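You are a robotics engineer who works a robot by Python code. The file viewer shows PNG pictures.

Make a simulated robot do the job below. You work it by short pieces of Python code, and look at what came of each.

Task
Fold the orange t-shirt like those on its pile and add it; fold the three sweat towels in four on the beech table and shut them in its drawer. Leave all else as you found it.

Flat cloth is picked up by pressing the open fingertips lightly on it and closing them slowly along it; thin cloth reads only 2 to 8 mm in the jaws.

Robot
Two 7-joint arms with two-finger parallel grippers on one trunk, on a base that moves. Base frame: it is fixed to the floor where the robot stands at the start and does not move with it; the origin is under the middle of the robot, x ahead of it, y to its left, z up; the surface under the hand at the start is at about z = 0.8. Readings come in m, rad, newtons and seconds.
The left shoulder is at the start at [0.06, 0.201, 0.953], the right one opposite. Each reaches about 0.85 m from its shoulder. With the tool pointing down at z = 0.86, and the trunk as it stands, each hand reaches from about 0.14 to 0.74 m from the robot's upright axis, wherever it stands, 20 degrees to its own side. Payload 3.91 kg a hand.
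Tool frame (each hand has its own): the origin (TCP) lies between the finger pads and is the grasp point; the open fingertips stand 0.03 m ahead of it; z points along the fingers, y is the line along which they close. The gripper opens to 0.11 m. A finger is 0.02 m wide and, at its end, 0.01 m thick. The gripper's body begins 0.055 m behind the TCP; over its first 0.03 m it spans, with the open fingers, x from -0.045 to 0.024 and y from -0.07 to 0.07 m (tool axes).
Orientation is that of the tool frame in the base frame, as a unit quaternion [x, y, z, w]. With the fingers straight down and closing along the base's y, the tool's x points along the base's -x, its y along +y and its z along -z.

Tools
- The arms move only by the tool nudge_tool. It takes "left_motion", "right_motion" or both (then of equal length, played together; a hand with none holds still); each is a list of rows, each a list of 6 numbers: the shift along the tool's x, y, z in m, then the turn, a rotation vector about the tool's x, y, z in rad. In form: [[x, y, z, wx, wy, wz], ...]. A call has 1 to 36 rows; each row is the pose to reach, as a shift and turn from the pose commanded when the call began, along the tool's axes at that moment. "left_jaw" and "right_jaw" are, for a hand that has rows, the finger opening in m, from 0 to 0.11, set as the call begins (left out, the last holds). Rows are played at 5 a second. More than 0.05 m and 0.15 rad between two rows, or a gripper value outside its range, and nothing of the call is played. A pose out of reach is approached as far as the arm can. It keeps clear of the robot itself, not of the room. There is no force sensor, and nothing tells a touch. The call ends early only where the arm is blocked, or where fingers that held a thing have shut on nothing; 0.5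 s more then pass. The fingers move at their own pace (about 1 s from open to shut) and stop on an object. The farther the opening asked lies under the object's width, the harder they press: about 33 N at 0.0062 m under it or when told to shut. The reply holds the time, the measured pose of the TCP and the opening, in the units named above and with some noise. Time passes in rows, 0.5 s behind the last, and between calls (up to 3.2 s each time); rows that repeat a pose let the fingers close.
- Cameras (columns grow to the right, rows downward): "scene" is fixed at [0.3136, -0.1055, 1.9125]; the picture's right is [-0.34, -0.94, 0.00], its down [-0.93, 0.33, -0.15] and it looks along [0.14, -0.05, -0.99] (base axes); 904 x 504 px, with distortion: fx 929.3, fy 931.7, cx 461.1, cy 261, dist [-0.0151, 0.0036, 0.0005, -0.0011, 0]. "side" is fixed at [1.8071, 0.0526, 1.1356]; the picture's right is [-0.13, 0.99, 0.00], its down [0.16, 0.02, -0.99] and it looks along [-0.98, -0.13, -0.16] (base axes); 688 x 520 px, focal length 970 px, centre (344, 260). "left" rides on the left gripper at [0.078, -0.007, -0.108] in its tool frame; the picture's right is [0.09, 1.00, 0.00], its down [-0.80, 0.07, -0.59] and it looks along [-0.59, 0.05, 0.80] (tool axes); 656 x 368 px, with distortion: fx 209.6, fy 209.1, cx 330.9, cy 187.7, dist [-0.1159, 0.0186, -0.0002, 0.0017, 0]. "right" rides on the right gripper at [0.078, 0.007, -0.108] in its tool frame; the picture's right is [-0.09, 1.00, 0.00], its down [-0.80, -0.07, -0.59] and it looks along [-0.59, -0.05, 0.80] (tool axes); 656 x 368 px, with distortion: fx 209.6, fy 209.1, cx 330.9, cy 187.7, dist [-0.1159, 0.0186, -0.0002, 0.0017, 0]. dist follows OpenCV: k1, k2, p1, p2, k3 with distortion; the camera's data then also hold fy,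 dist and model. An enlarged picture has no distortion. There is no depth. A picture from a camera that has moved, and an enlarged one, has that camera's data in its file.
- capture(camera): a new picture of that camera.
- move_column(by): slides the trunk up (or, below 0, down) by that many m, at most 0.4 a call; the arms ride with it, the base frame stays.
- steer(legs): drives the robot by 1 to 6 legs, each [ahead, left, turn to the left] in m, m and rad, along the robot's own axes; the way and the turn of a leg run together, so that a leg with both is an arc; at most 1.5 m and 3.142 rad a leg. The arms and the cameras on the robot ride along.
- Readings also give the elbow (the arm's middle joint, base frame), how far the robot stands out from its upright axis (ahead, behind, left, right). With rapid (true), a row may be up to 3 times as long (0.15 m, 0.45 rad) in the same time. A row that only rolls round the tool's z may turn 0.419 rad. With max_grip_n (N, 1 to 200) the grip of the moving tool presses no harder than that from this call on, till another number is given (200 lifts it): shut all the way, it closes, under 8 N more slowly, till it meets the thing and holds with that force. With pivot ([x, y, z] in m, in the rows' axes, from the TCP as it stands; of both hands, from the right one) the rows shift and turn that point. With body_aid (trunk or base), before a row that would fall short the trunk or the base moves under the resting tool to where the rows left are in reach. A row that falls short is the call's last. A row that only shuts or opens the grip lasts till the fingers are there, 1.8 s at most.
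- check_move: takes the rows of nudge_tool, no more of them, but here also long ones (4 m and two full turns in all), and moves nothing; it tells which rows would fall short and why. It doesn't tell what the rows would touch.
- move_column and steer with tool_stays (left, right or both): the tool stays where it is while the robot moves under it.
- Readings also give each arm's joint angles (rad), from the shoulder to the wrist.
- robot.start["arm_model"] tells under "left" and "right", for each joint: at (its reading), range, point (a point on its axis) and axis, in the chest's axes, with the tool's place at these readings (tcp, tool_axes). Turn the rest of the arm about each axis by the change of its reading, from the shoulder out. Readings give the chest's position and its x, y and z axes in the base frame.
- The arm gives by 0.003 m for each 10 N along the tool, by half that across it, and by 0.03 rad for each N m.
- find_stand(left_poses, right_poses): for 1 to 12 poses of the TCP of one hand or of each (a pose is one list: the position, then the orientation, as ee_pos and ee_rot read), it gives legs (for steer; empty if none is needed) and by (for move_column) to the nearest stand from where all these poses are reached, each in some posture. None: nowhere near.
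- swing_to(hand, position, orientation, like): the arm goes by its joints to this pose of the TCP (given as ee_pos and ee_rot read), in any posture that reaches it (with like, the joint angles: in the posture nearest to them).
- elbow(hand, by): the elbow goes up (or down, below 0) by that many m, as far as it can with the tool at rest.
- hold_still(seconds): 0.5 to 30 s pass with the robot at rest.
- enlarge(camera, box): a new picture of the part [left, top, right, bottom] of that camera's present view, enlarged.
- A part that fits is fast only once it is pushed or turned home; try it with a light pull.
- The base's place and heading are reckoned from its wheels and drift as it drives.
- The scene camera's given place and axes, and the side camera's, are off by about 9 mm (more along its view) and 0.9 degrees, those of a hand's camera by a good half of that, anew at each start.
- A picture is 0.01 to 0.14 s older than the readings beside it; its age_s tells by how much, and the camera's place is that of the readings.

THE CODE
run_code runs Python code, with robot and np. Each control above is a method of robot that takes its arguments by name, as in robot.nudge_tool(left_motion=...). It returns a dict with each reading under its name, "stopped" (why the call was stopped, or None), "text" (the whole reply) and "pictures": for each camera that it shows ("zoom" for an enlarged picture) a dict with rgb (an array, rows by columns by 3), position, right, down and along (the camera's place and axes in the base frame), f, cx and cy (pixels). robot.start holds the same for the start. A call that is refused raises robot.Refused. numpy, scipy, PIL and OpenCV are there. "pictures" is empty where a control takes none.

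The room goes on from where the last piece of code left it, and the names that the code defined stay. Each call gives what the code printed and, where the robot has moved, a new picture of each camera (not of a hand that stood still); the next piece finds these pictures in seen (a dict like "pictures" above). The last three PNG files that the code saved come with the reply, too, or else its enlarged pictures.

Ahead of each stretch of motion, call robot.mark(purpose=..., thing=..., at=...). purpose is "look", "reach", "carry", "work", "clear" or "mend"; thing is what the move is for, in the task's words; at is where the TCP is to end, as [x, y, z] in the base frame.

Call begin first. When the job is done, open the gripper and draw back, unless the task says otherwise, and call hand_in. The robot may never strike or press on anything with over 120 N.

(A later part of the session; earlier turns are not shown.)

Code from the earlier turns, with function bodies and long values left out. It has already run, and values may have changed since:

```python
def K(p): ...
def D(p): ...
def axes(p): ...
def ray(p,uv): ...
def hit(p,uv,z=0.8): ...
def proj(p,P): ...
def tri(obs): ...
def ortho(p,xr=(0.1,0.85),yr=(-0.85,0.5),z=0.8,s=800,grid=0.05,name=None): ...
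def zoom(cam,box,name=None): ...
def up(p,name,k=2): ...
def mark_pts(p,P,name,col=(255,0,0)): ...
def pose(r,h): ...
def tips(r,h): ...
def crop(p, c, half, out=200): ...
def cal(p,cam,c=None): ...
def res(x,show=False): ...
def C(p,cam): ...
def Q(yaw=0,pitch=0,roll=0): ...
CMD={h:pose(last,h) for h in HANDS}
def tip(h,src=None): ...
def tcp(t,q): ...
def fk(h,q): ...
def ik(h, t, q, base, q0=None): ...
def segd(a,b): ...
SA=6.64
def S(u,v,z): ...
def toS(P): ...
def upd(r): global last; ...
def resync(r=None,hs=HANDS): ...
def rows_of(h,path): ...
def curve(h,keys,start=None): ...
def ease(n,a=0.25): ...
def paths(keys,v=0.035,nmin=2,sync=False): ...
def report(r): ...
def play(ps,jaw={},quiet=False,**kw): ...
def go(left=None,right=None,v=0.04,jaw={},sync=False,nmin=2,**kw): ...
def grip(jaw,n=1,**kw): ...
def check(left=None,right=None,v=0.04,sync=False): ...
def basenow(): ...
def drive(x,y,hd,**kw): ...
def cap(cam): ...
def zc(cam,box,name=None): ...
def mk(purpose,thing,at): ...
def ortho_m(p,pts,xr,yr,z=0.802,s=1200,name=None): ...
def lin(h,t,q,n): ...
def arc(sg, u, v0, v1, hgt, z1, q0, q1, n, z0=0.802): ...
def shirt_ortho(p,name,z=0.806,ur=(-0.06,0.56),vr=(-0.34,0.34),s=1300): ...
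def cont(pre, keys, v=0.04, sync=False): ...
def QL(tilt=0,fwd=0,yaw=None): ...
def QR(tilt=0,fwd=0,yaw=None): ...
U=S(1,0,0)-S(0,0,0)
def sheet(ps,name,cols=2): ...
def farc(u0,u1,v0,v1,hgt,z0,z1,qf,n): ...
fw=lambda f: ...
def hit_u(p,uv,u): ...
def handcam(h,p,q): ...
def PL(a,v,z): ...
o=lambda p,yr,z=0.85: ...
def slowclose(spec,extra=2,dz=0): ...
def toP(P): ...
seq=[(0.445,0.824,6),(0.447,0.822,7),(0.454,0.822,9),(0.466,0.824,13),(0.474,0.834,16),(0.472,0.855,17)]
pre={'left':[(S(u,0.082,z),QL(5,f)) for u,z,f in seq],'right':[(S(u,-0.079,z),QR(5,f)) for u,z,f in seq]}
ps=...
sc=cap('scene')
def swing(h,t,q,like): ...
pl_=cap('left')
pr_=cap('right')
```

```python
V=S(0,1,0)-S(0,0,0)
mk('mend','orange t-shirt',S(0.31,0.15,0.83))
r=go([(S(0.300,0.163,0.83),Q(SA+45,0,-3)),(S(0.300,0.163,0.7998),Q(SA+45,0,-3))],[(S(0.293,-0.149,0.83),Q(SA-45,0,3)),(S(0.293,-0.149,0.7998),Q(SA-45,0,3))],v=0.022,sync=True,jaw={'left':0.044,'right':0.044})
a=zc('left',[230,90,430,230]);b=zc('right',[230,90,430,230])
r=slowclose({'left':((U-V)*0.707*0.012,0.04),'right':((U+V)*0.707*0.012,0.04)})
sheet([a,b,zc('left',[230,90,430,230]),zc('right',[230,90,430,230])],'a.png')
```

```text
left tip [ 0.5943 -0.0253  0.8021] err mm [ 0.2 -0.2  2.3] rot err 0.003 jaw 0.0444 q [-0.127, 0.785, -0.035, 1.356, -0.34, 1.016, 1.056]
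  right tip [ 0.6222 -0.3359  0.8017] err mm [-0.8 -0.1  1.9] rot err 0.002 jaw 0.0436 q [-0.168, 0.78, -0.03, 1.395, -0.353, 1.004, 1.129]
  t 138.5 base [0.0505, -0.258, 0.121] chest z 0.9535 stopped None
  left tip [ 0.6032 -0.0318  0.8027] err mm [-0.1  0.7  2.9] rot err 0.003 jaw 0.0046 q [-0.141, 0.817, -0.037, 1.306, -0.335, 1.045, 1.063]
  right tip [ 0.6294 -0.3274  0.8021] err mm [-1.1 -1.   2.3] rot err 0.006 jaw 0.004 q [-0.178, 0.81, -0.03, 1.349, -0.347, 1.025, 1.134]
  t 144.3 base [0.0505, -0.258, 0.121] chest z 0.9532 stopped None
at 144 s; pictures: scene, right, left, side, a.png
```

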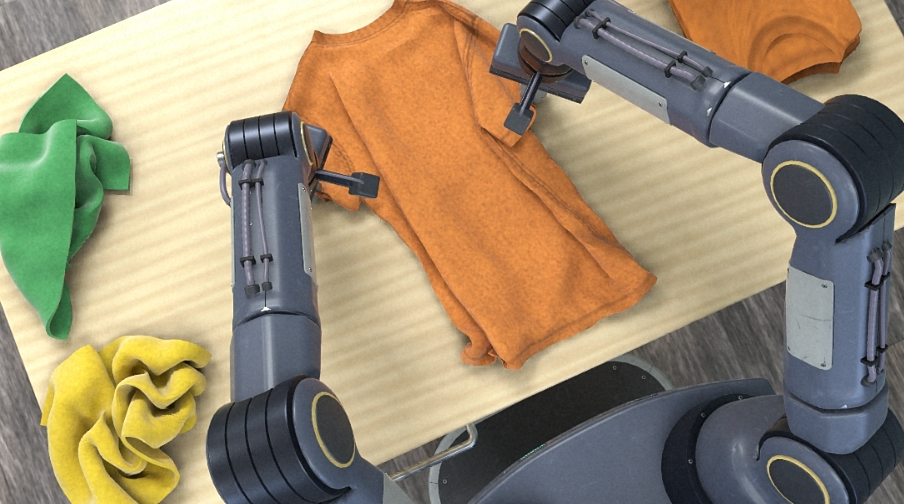

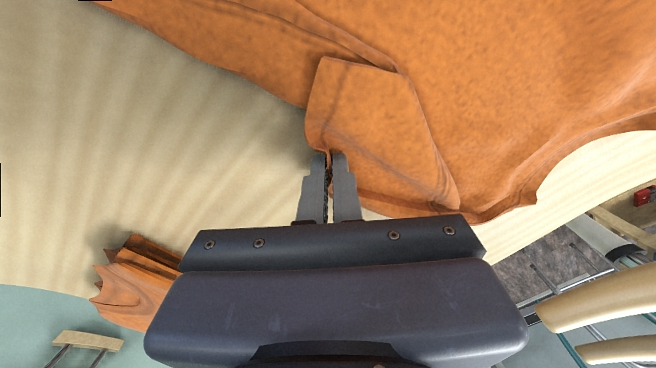

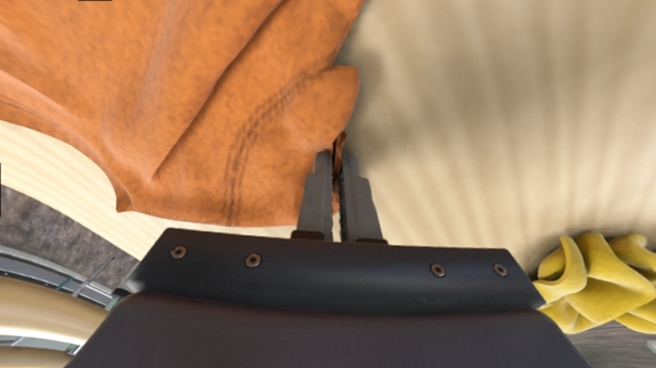

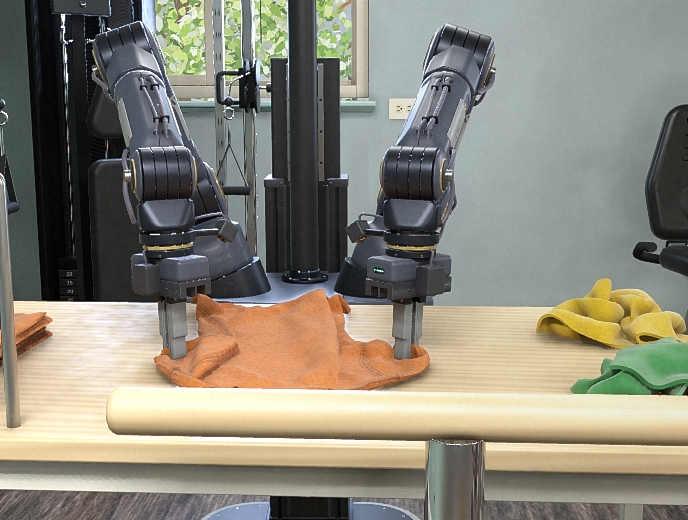

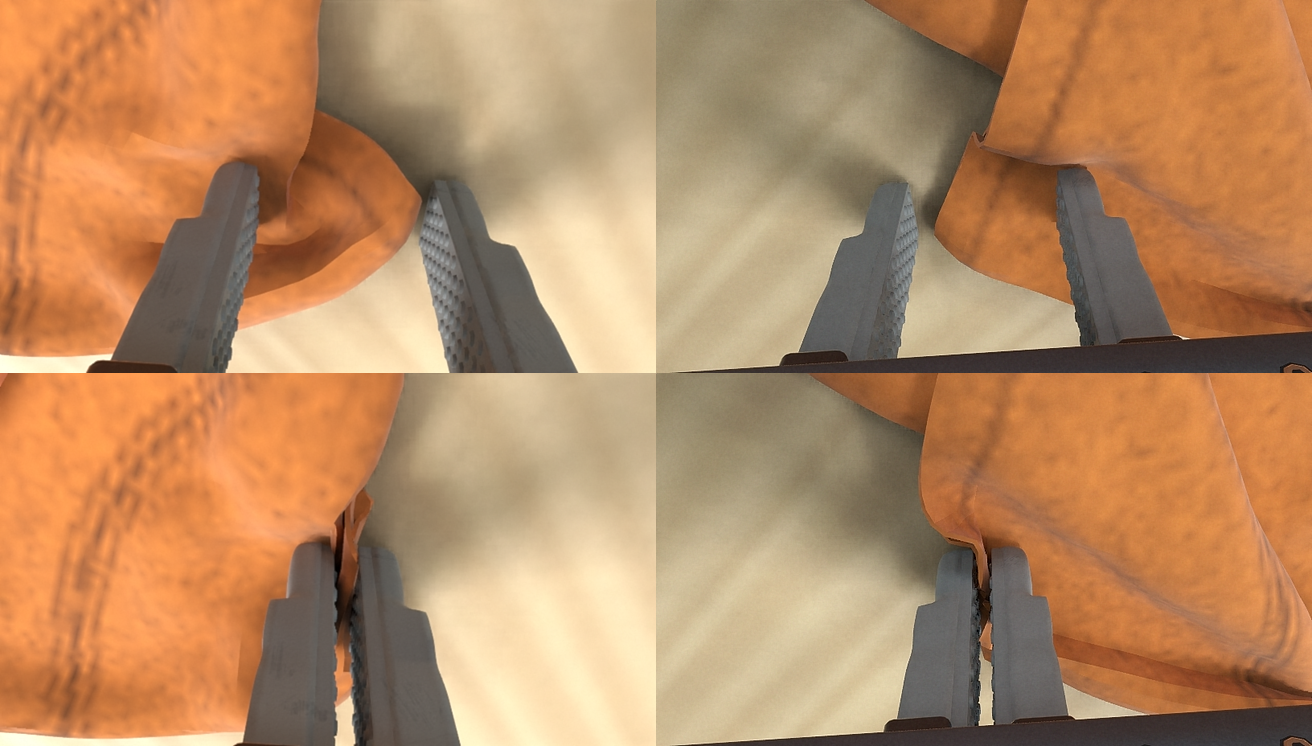

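```python
mk('mend','orange t-shirt',S(0.365,0.25,0.85))
r=go([(S(0.315,0.165,0.835),Q(SA+38,0,-8)),(S(0.345,0.215,0.855),Q(SA+20,0,-16)),(S(0.362,0.24,0.825),Q(SA+8,0,-20))],[(S(0.31,-0.155,0.835),Q(SA-38,0,8)),(S(0.343,-0.21,0.855),Q(SA-20,0,16)),(S(0.362,-0.238,0.825),Q(SA-8,0,20))],v=0.025,sync=True,jaw={'left':0,'right':0},max_grip_n=20)
sc=cap('scene');shirt_ortho(sc,'a.png');zc('side',[40,240,540,420],'c.png')
```

```text
left tip [0.6467 0.058  0.8246] err mm [ 0.  -0.6 -0.4] rot err 0.003 jaw 0.0042 q [0.251, 0.906, 0.241, 0.941, -0.197, 1.269, 0.072]
  right tip [ 0.7004 -0.4163  0.825 ] err mm [-1.6 -0.1  0. ] rot err 0.004 jaw 0.0033 q [0.251, 0.881, 0.251, 0.993, -0.202, 1.234, 0.108]
  t 146.6 base [0.0505, -0.258, 0.121] chest z 0.9532 stopped None
at 147 s; pictures: scene, right, left, side, a.png, c.png
```

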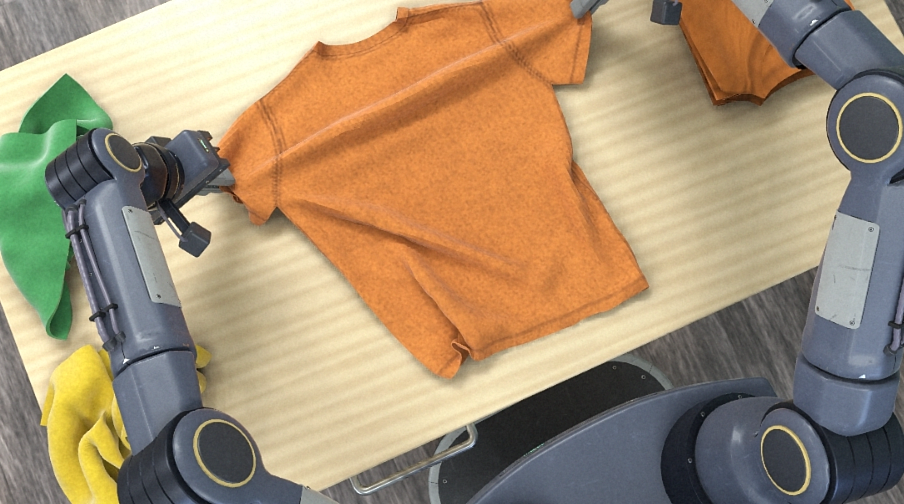

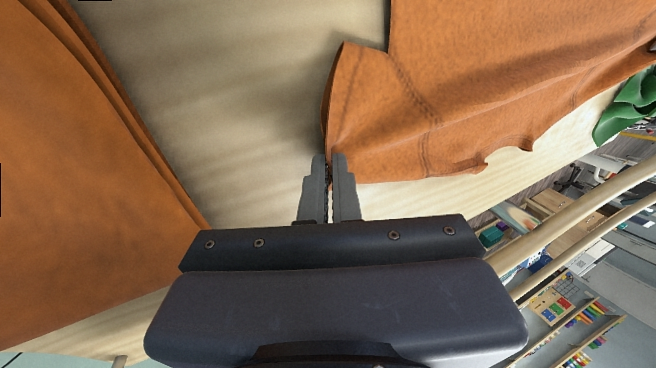

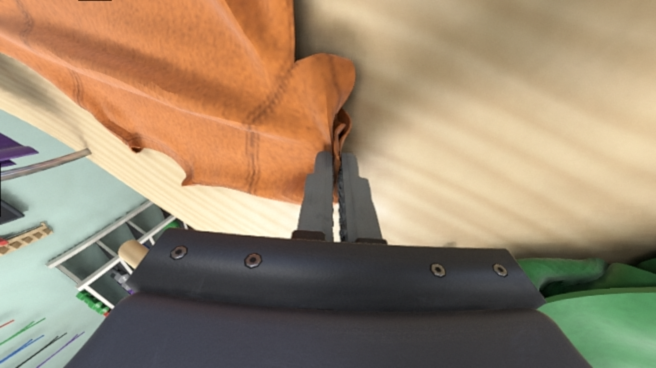

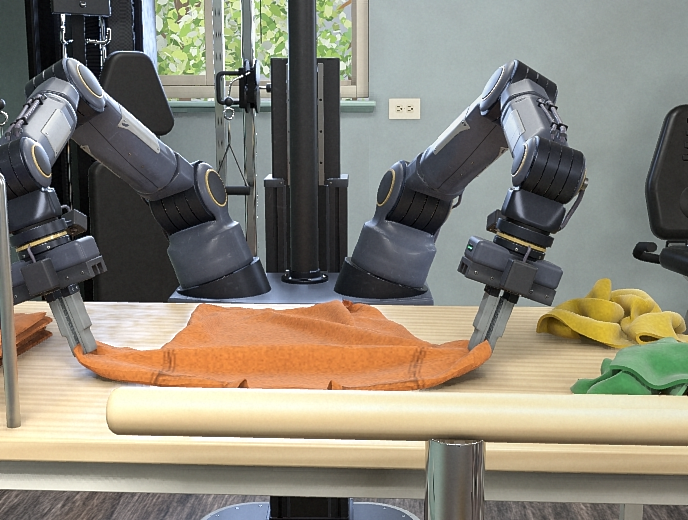

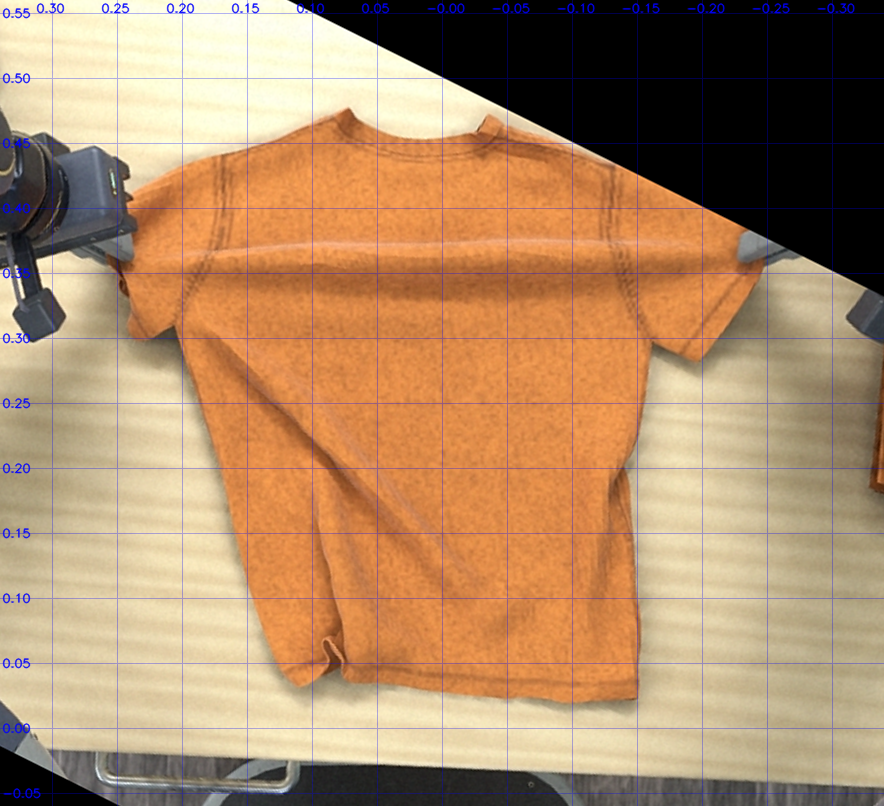

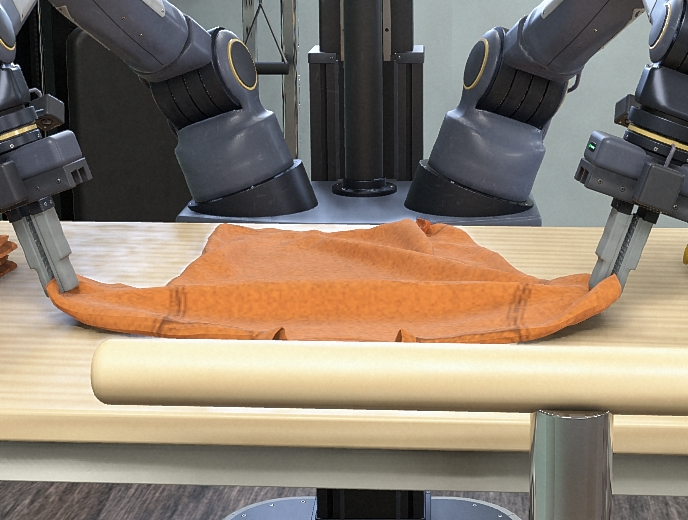

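```python
mk('mend','orange t-shirt',S(0.05,0.21,0.91))
r=go([(S(0.36,0.228,0.812),Q(SA+8,0,-26))],[(S(0.36,-0.248,0.812),Q(SA-8,0,26))],v=0.01,sync=True,quiet=True)
seq=[(0.0,0.814,26),(0.004,0.818,26),(0.016,0.822,24),(0.032,0.826,20),(0.044,0.838,14),(0.046,0.86,8)]
pre={'left':[(S(0.36,0.228+d,z),Q(SA+8,0,-f)) for d,z,f in seq],'right':[(S(0.36,-0.248-d*0.8,z),Q(SA-8,0,f)) for d,z,f in seq]}
ps=cont(pre,{'left':[(S(0.27,0.26,0.90),Q(SA+5,0,-3)),(S(0.07,0.20,0.89),Q(SA,0,-3))],'right':[(S(0.27,-0.26,0.90),Q(SA-5,0,3)),(S(0.05,-0.21,0.89),Q(SA,0,3))]},sync=True)
r=play(ps,{'left':0.036,'right':0.036},max_grip_n=200)
sc=cap('scene');shirt_ortho(sc,'a.png')
sheet([zc('left',[130,40,380,200]),zc('right',[300,40,550,200])],'b.png')
```

```text
left tip [ 0.3613 -0.0149  0.8906] err mm [0.  0.  0.6] rot err 0.003 jaw 0.0363 q [0.051, 0.063, 0.216, 2.082, -0.349, 1.075, 0.339]
  right tip [ 0.3881 -0.4249  0.8901] err mm [-0.8 -0.5  0.1] rot err 0.002 jaw 0.0363 q [0.056, -0.01, 0.225, 2.159, -0.335, 1.066, 0.354]
  t 151.8 base [0.0505, -0.258, 0.121] chest z 0.9527 stopped None
at 152 s; pictures: scene, right, left, side, a.png, b.png
```

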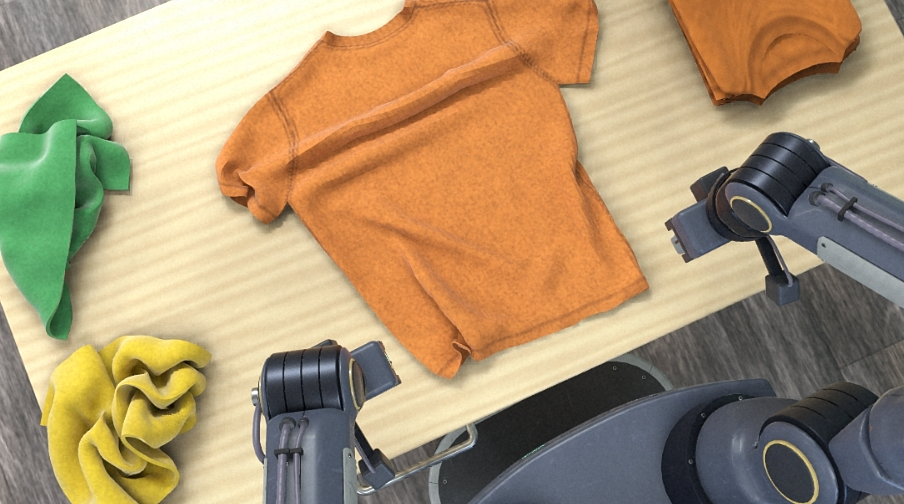

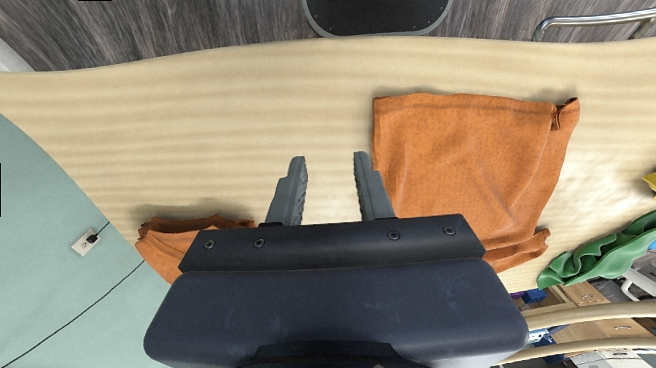

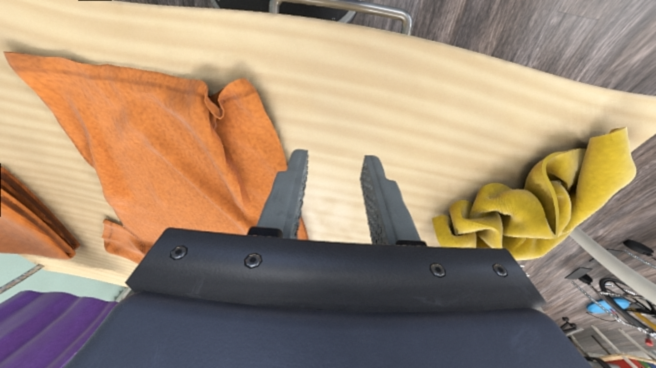

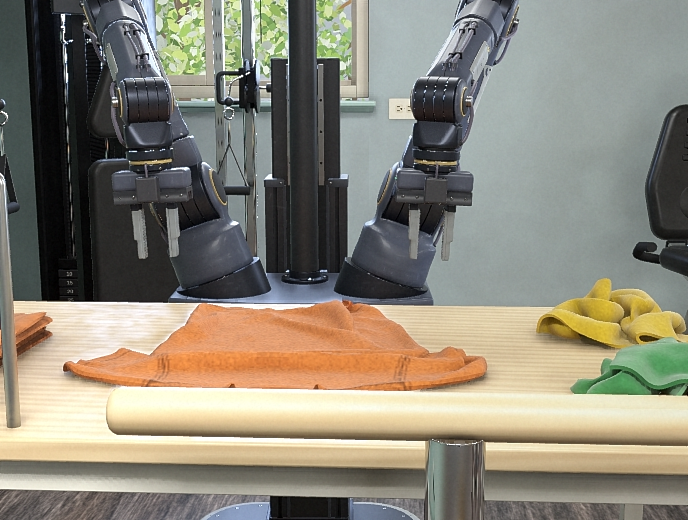

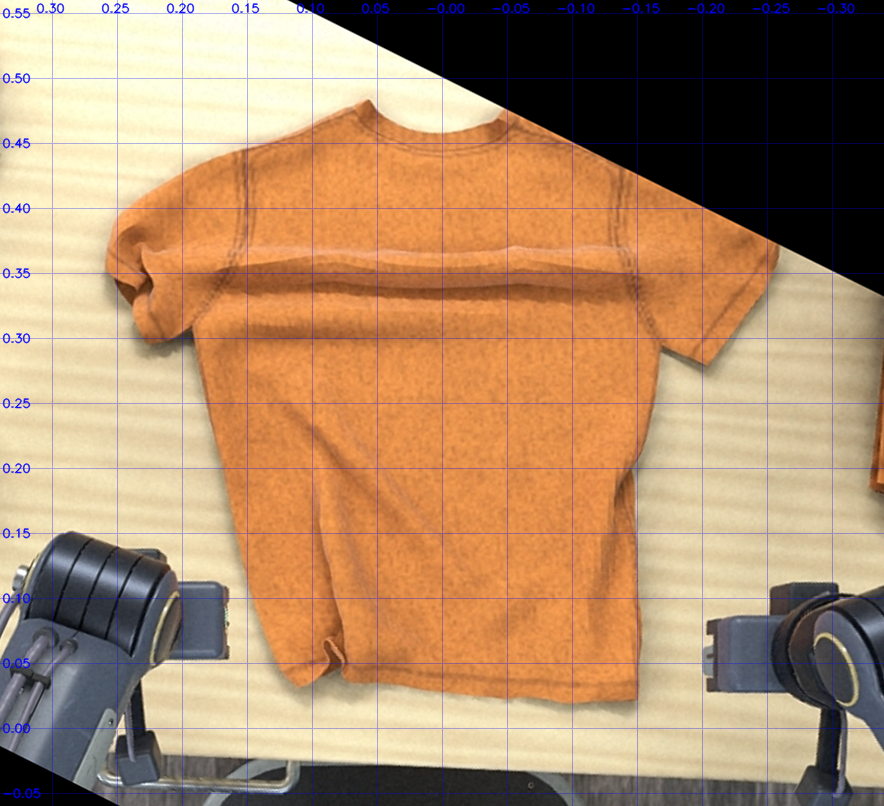

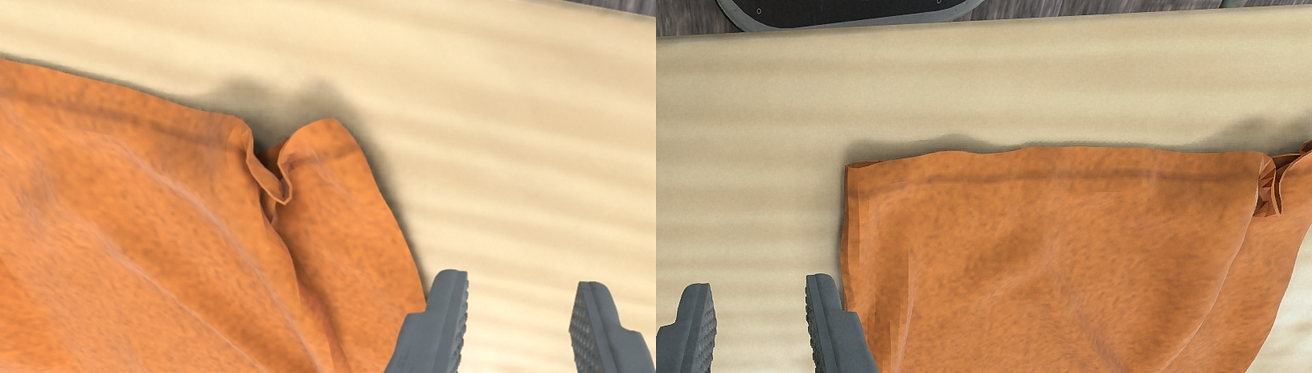

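```python
mk('mend','orange t-shirt',S(0.052,0.10,0.83))
r=go([(S(0.053,0.125,0.845),Q(SA,0,-3)),(S(0.052,0.113,0.7998),Q(SA,0,-3))],[(S(0.038,-0.145,0.845),Q(SA,0,3)),(S(0.038,-0.137,0.7998),Q(SA,0,3))],v=0.025,sync=True)
a=zc('left',[230,90,430,230]);b=zc('right',[230,90,430,230])
r=slowclose({'left':(-V*0.008,0.032),'right':(V*0.008,0.032)})
sheet([a,b,zc('left',[230,90,430,230]),zc('right',[230,90,430,230])],'a.png')
```

```text
left tip [ 0.3526 -0.1039  0.8015] err mm [-0.9 -0.5  1.7] rot err 0.003 jaw 0.0361 q [-0.131, 0.346, 0.25, 2.248, -0.543, 0.747, 0.803]
  right tip [ 0.3675 -0.3537  0.8024] err mm [-1.  -0.2  2.6] rot err 0.005 jaw 0.0363 q [-0.091, 0.288, 0.269, 2.311, -0.552, 0.737, 0.808]
  t 153.7 base [0.0505, -0.258, 0.121] chest z 0.953 stopped None
  left tip [ 0.3545 -0.1107  0.8023] err mm [0.1 0.8 2.4] rot err 0.006 jaw 0.0029 q [-0.15, 0.356, 0.255, 2.239, -0.541, 0.75, 0.822]
  right tip [ 0.3669 -0.3457  0.8022] err mm [-0.7 -0.1  2.4] rot err 0.004 jaw 0.0046 q [-0.113, 0.304, 0.274, 2.302, -0.552, 0.74, 0.834]
  t 158.7 base [0.0505, -0.258, 0.121] chest z 0.9527 stopped None
at 159 s; pictures: scene, right, left, side, a.png
```

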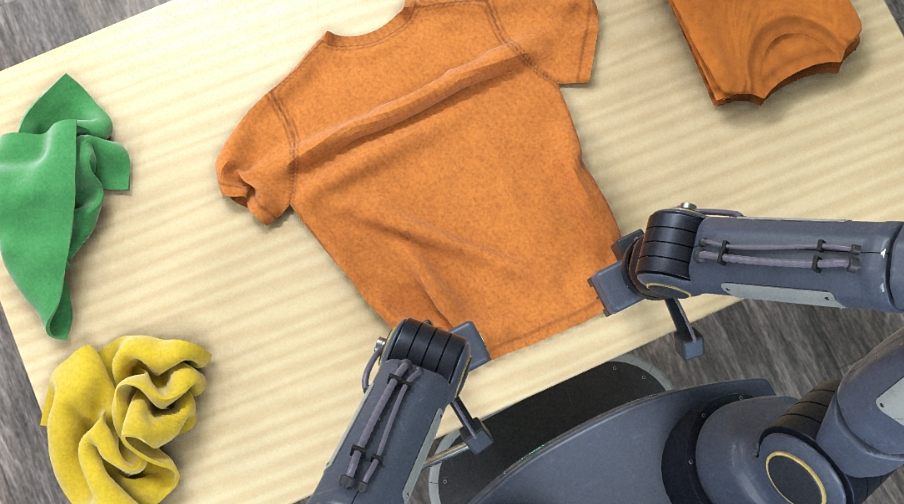

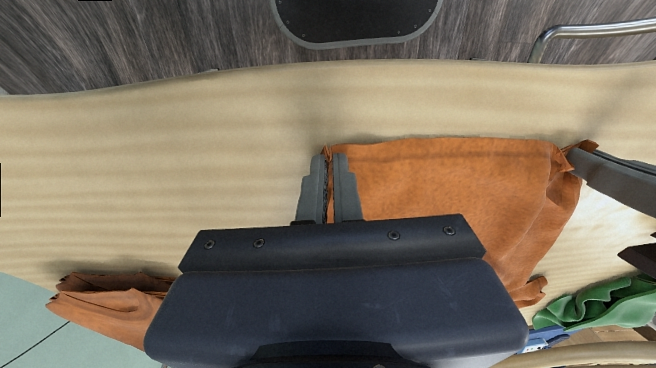

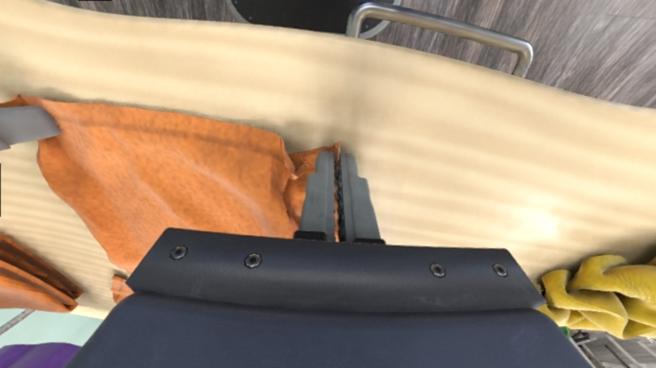

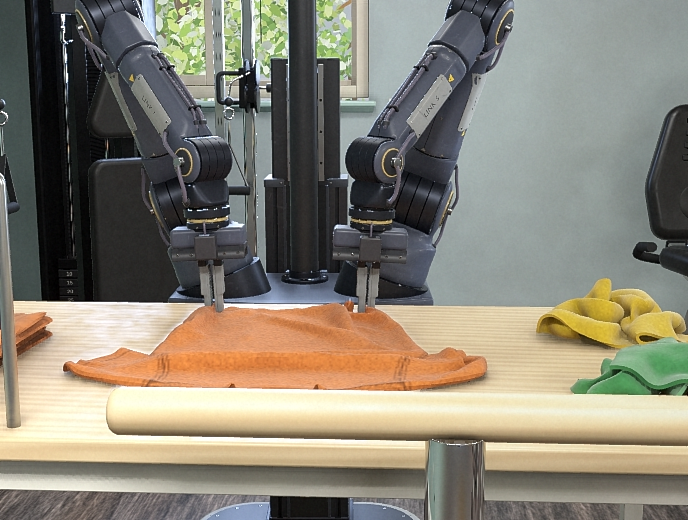

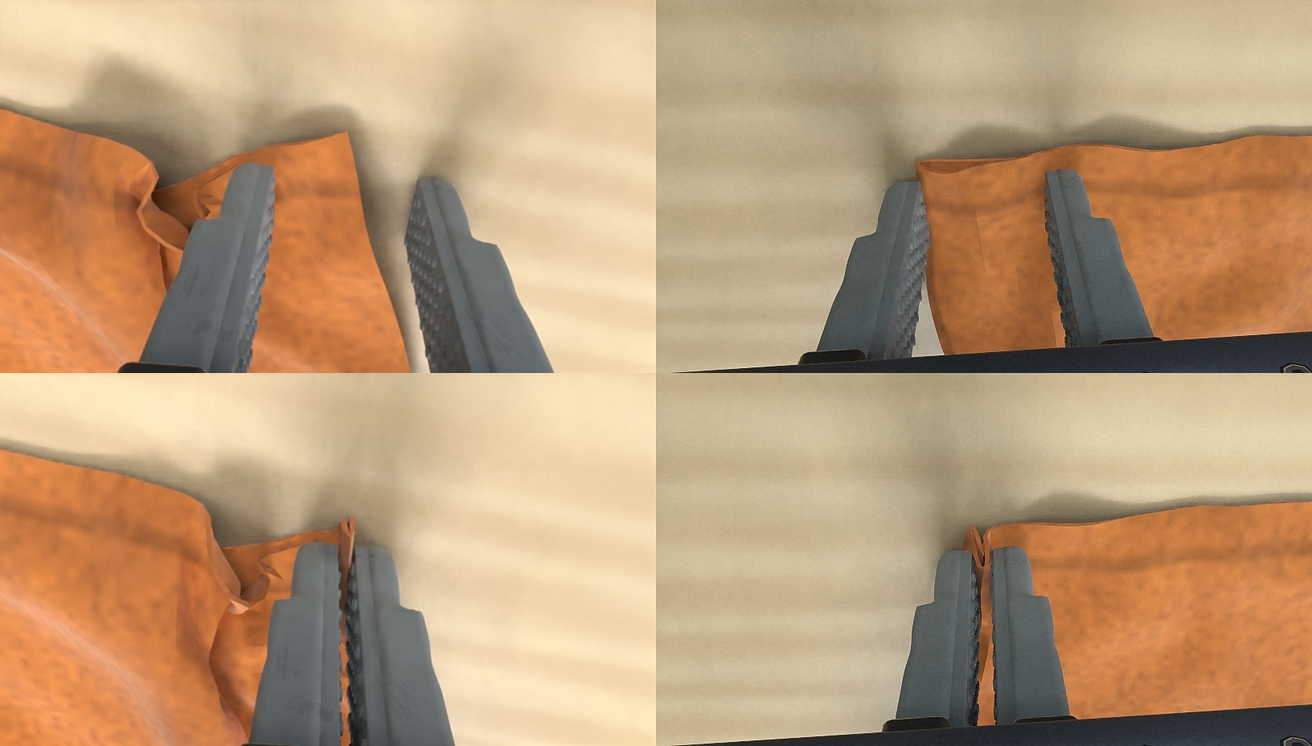

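```python
mk('mend','orange t-shirt',S(0.008,0.17,0.845))
r=go([(S(0.052,0.112,0.84),Q(SA,0,-8)),(S(0.035,0.152,0.86),Q(SA,0,-16)),(S(0.008,0.163,0.822),Q(SA,0,-22))],[(S(0.038,-0.13,0.84),Q(SA,0,8)),(S(0.03,-0.142,0.86),Q(SA,0,16)),(S(0.006,-0.147,0.822),Q(SA,0,22))],v=0.02,sync=True,jaw={'left':0,'right':0},max_grip_n=20)
sc=cap('scene');shirt_ortho(sc,'a.png');zc('side',[40,240,540,420],'c.png')
```

```text
left tip [ 0.3033 -0.0589  0.8227] err mm [-0.8 -0.1  0.7] rot err 0.002 jaw 0.0026 q [0.248, 0.04, 0.154, 2.389, 0.038, 0.716, -0.131]
  right tip [ 0.337  -0.3667  0.8227] err mm [-0.8  0.2  0.7] rot err 0.003 jaw 0.004 q [0.19, 0.054, 0.216, 2.423, 0.037, 0.66, 0.002]
  t 161.5 base [0.0505, -0.258, 0.121] chest z 0.9527 stopped None
at 161 s; pictures: scene, right, left, side, a.png, c.png
```

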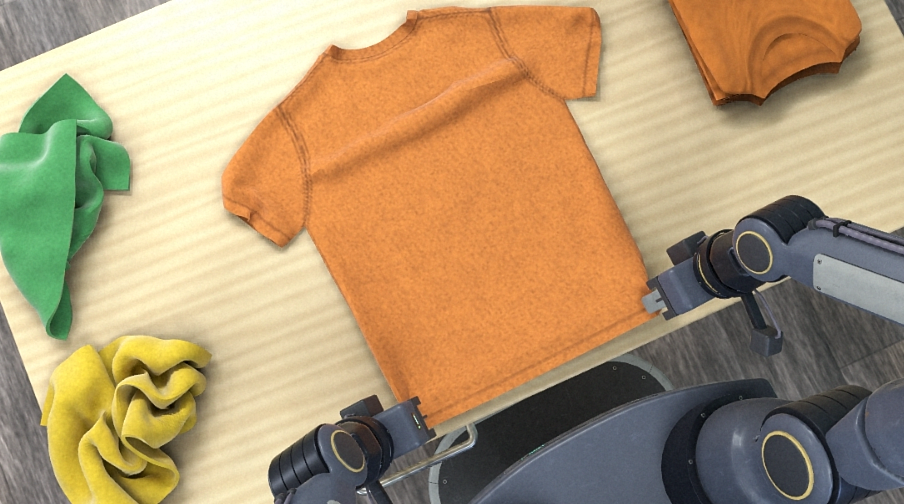

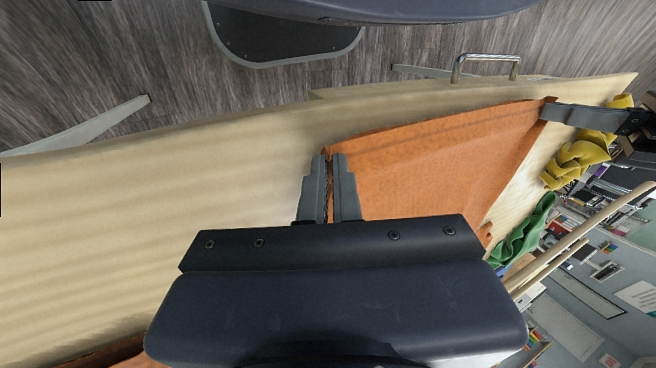

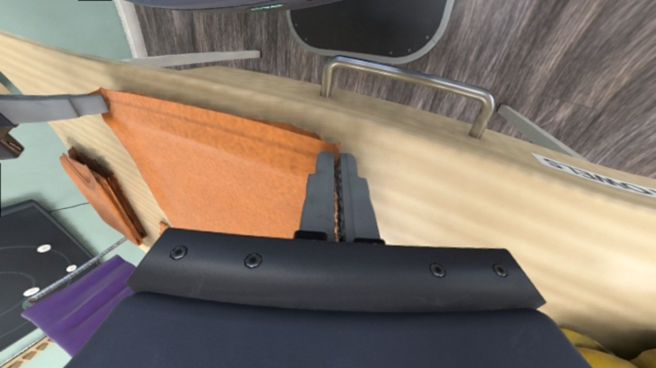

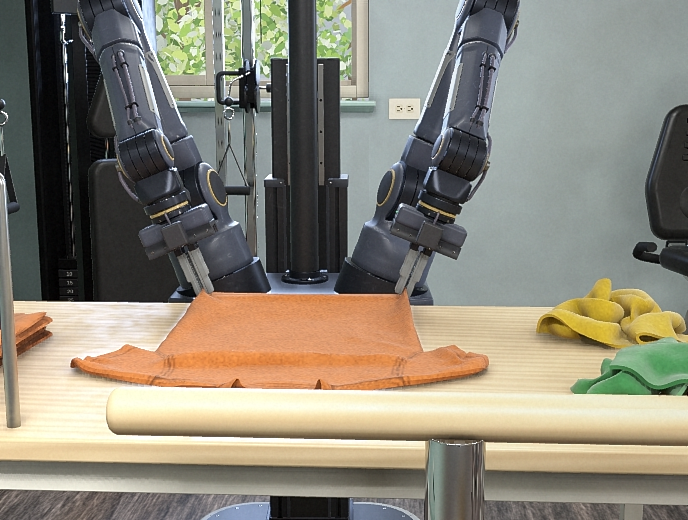

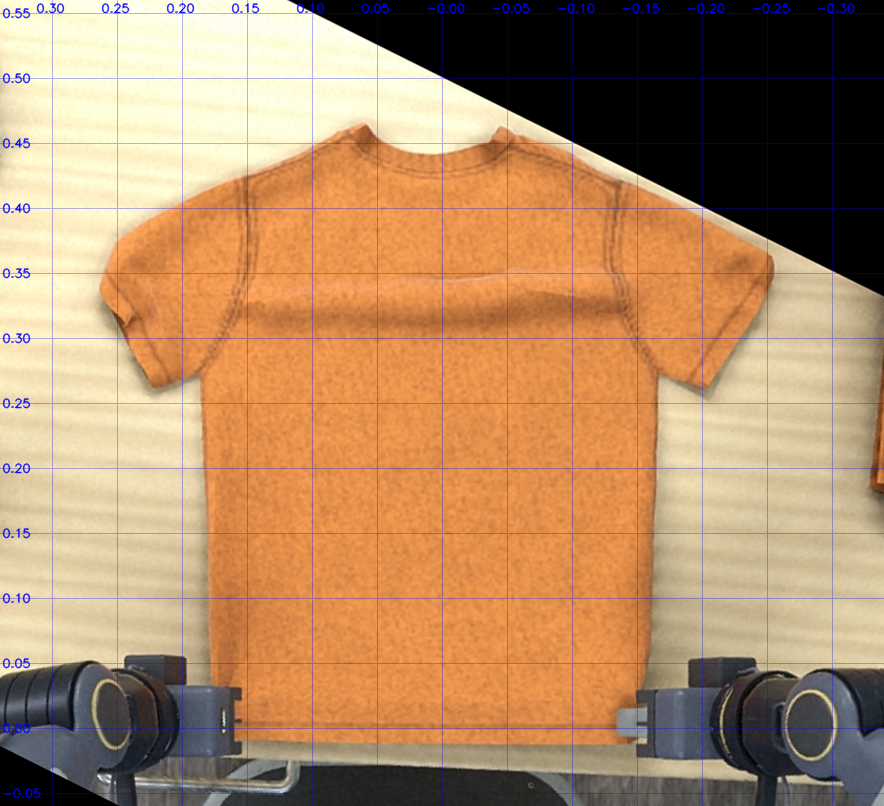

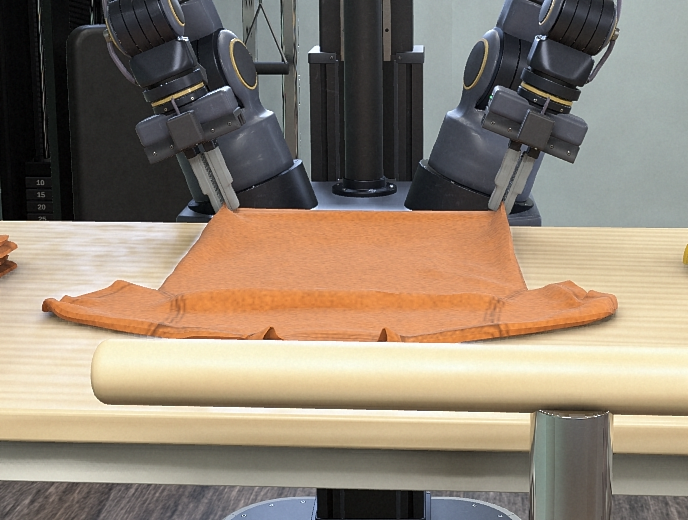

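```python
mk('mend','orange t-shirt',S(0.25,0.22,0.93))
r=go([(S(0.009,0.162,0.811),Q(SA,0,-28))],[(S(0.008,-0.146,0.811),Q(SA,0,28))],v=0.01,sync=True,quiet=True)
seq=[(0.0,0.813,28),(0.004,0.817,28),(0.015,0.820,26),(0.03,0.824,21),(0.04,0.836,15),(0.042,0.858,8)]
pre={'left':[(S(0.009,0.162+d,z),Q(SA,0,-f)) for d,z,f in seq],'right':[(S(0.008,-0.146-d,z),Q(SA,0,f)) for d,z,f in seq]}
ps=cont(pre,{'left':[(S(0.10,0.22,0.895),Q(SA+4,0,-3)),(S(0.33,0.24,0.90),Q(SA+7,0,-3))],'right':[(S(0.02,-0.16,0.89),Q(SA+4,0,0)),(S(0.03,-0.06,0.90),Q(SA+7,0,-3))]},sync=True)
r=play(ps,{'left':0.036,'right':0.036},max_grip_n=200,quiet=True)
mk('reach','orange t-shirt',S(0.34,0.24,0.93))
drive(0.01,-0.17,0.0)
sc=cap('scene');shirt_ortho(sc,'a.png')
shirt_ortho(cap('left'),'b.png',z=0.806,ur=(0.22,0.5),vr=(0.0,0.32),s=2000);shirt_ortho(cap('right'),'c.png',z=0.804,ur=(-0.06,0.12),vr=(-0.22,0.22),s=2000)
```

```text
left tip [0.6078 0.0758 0.8999] err mm [0. 0. 0.] rot err 0.000 jaw 0.0356 q [0.101, 0.757, 0.253, 1.007, -0.475, 1.428, 0.276]
  right tip [ 0.3069 -0.2229  0.8999] err mm [0. 0. 0.] rot err 0.000 jaw 0.0359 q [-0.204, 0.304, 0.618, 2.054, -0.483, 1.192, 0.974]
  t 168.6 base [0.0041, -0.1669, 0.004] chest z 0.9526 stopped None
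at 169 s; pictures: scene, right, left, side, a.png, b.png, c.png
```

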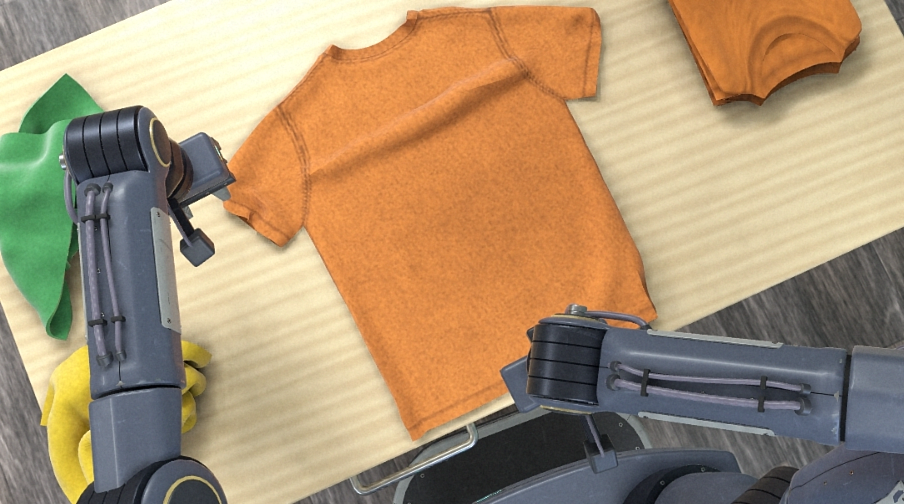

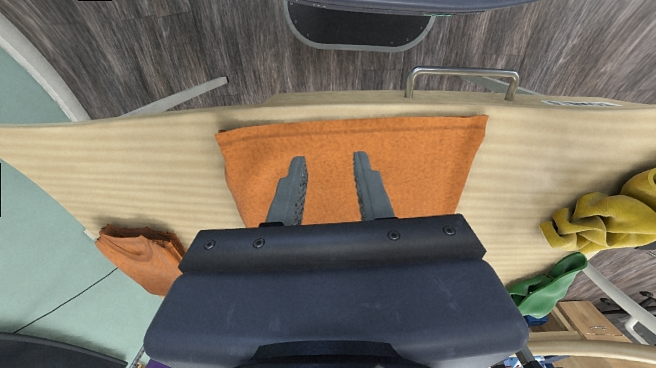

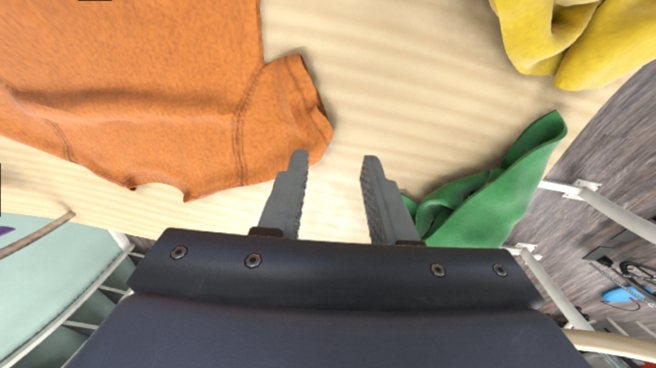

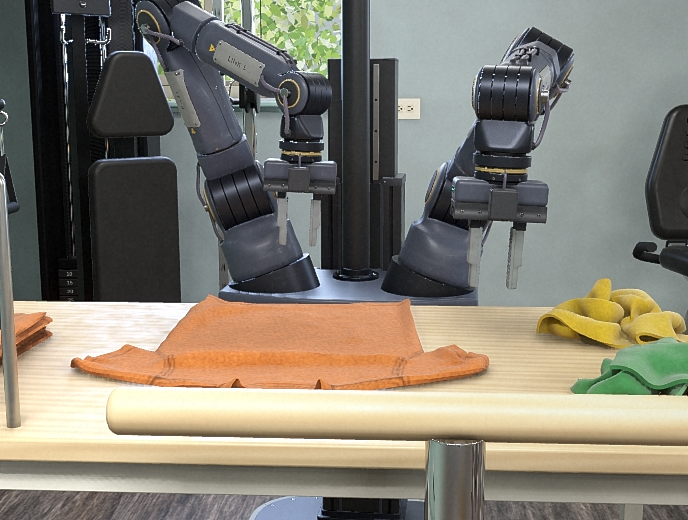

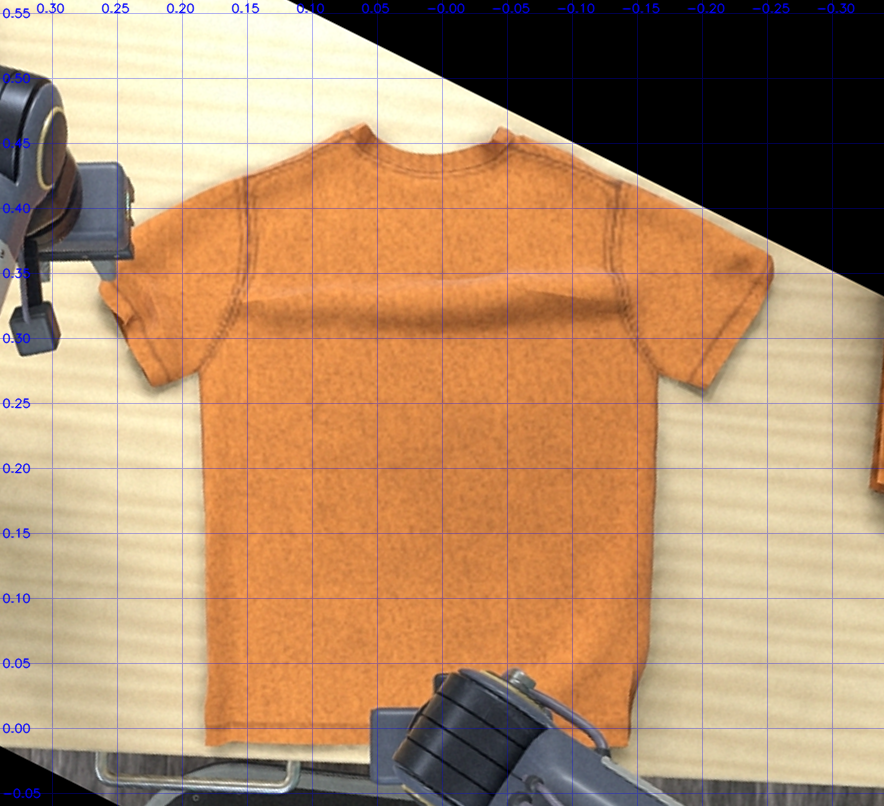

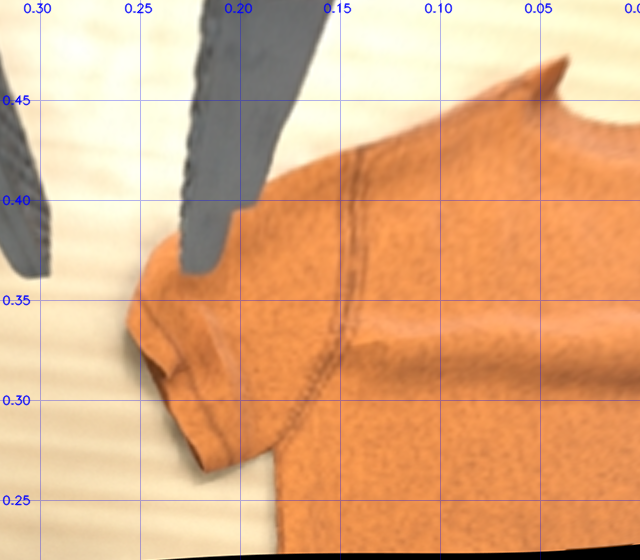

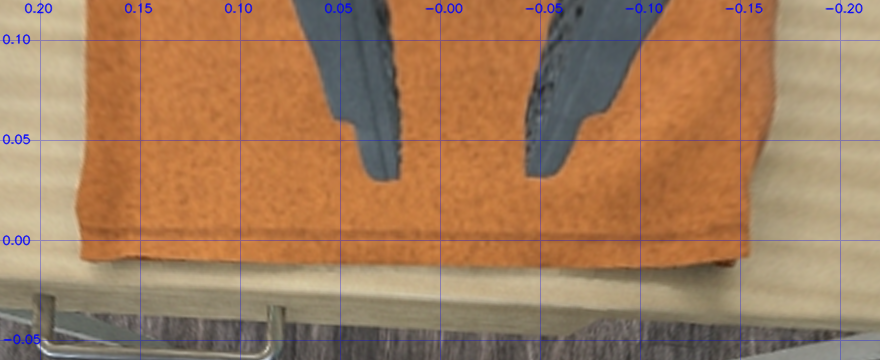

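```python
mk('reach','orange t-shirt',S(0.348,0.23,0.83))
r=go([(S(0.348,0.239,0.85),Q(SA,0,-3)),(S(0.348,0.239,0.82),Q(SA,0,-3)),(S(0.348,0.239,0.7996),Q(SA,0,-3))],[(S(0.012,0.135,0.865),Q(SA,0,-3)),(S(0.008,0.165,0.82),Q(SA,0,-3)),(S(0.008,0.165,0.7996),Q(SA,0,-3))],v=0.03,sync=True,jaw={'left':0.04,'right':0.036})
a=zc('left',[230,90,430,230]);b=zc('right',[230,90,430,230])
r=slowclose({'left':(-V*0.016,0.036),'right':(-V*0.015,0.033)})
sheet([a,b,zc('left',[230,90,430,230]),zc('right',[230,90,430,230])],'a.png')
```

```text
left tip [0.6334 0.0559 0.8016] err mm [ 0.4 -0.   2. ] rot err 0.003 jaw 0.0396 q [0.106, 0.935, 0.216, 1.011, -0.497, 1.244, 0.305]
  right tip [ 0.303  -0.0565  0.8015] err mm [-0.7  0.3  1.9] rot err 0.001 jaw 0.0359 q [-0.602, 0.876, 0.494, 1.785, -0.7, 1.047, 1.398]
  t 170.9 base [0.0041, -0.167, 0.004] chest z 0.9526 stopped None
  left tip [0.6351 0.0409 0.802 ] err mm [0.4 0.9 2.4] rot err 0.003 jaw 0.0044 q [0.077, 0.951, 0.211, 0.995, -0.496, 1.255, 0.33]
  right tip [ 0.3048 -0.0697  0.8022] err mm [-0.8  1.9  2.6] rot err 0.007 jaw 0.004 q [-0.578, 0.841, 0.49, 1.827, -0.7, 1.026, 1.382]
  t 176.6 base [0.0041, -0.167, 0.004] chest z 0.9523 stopped None
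at 177 s; pictures: scene, right, left, side, a.png
```

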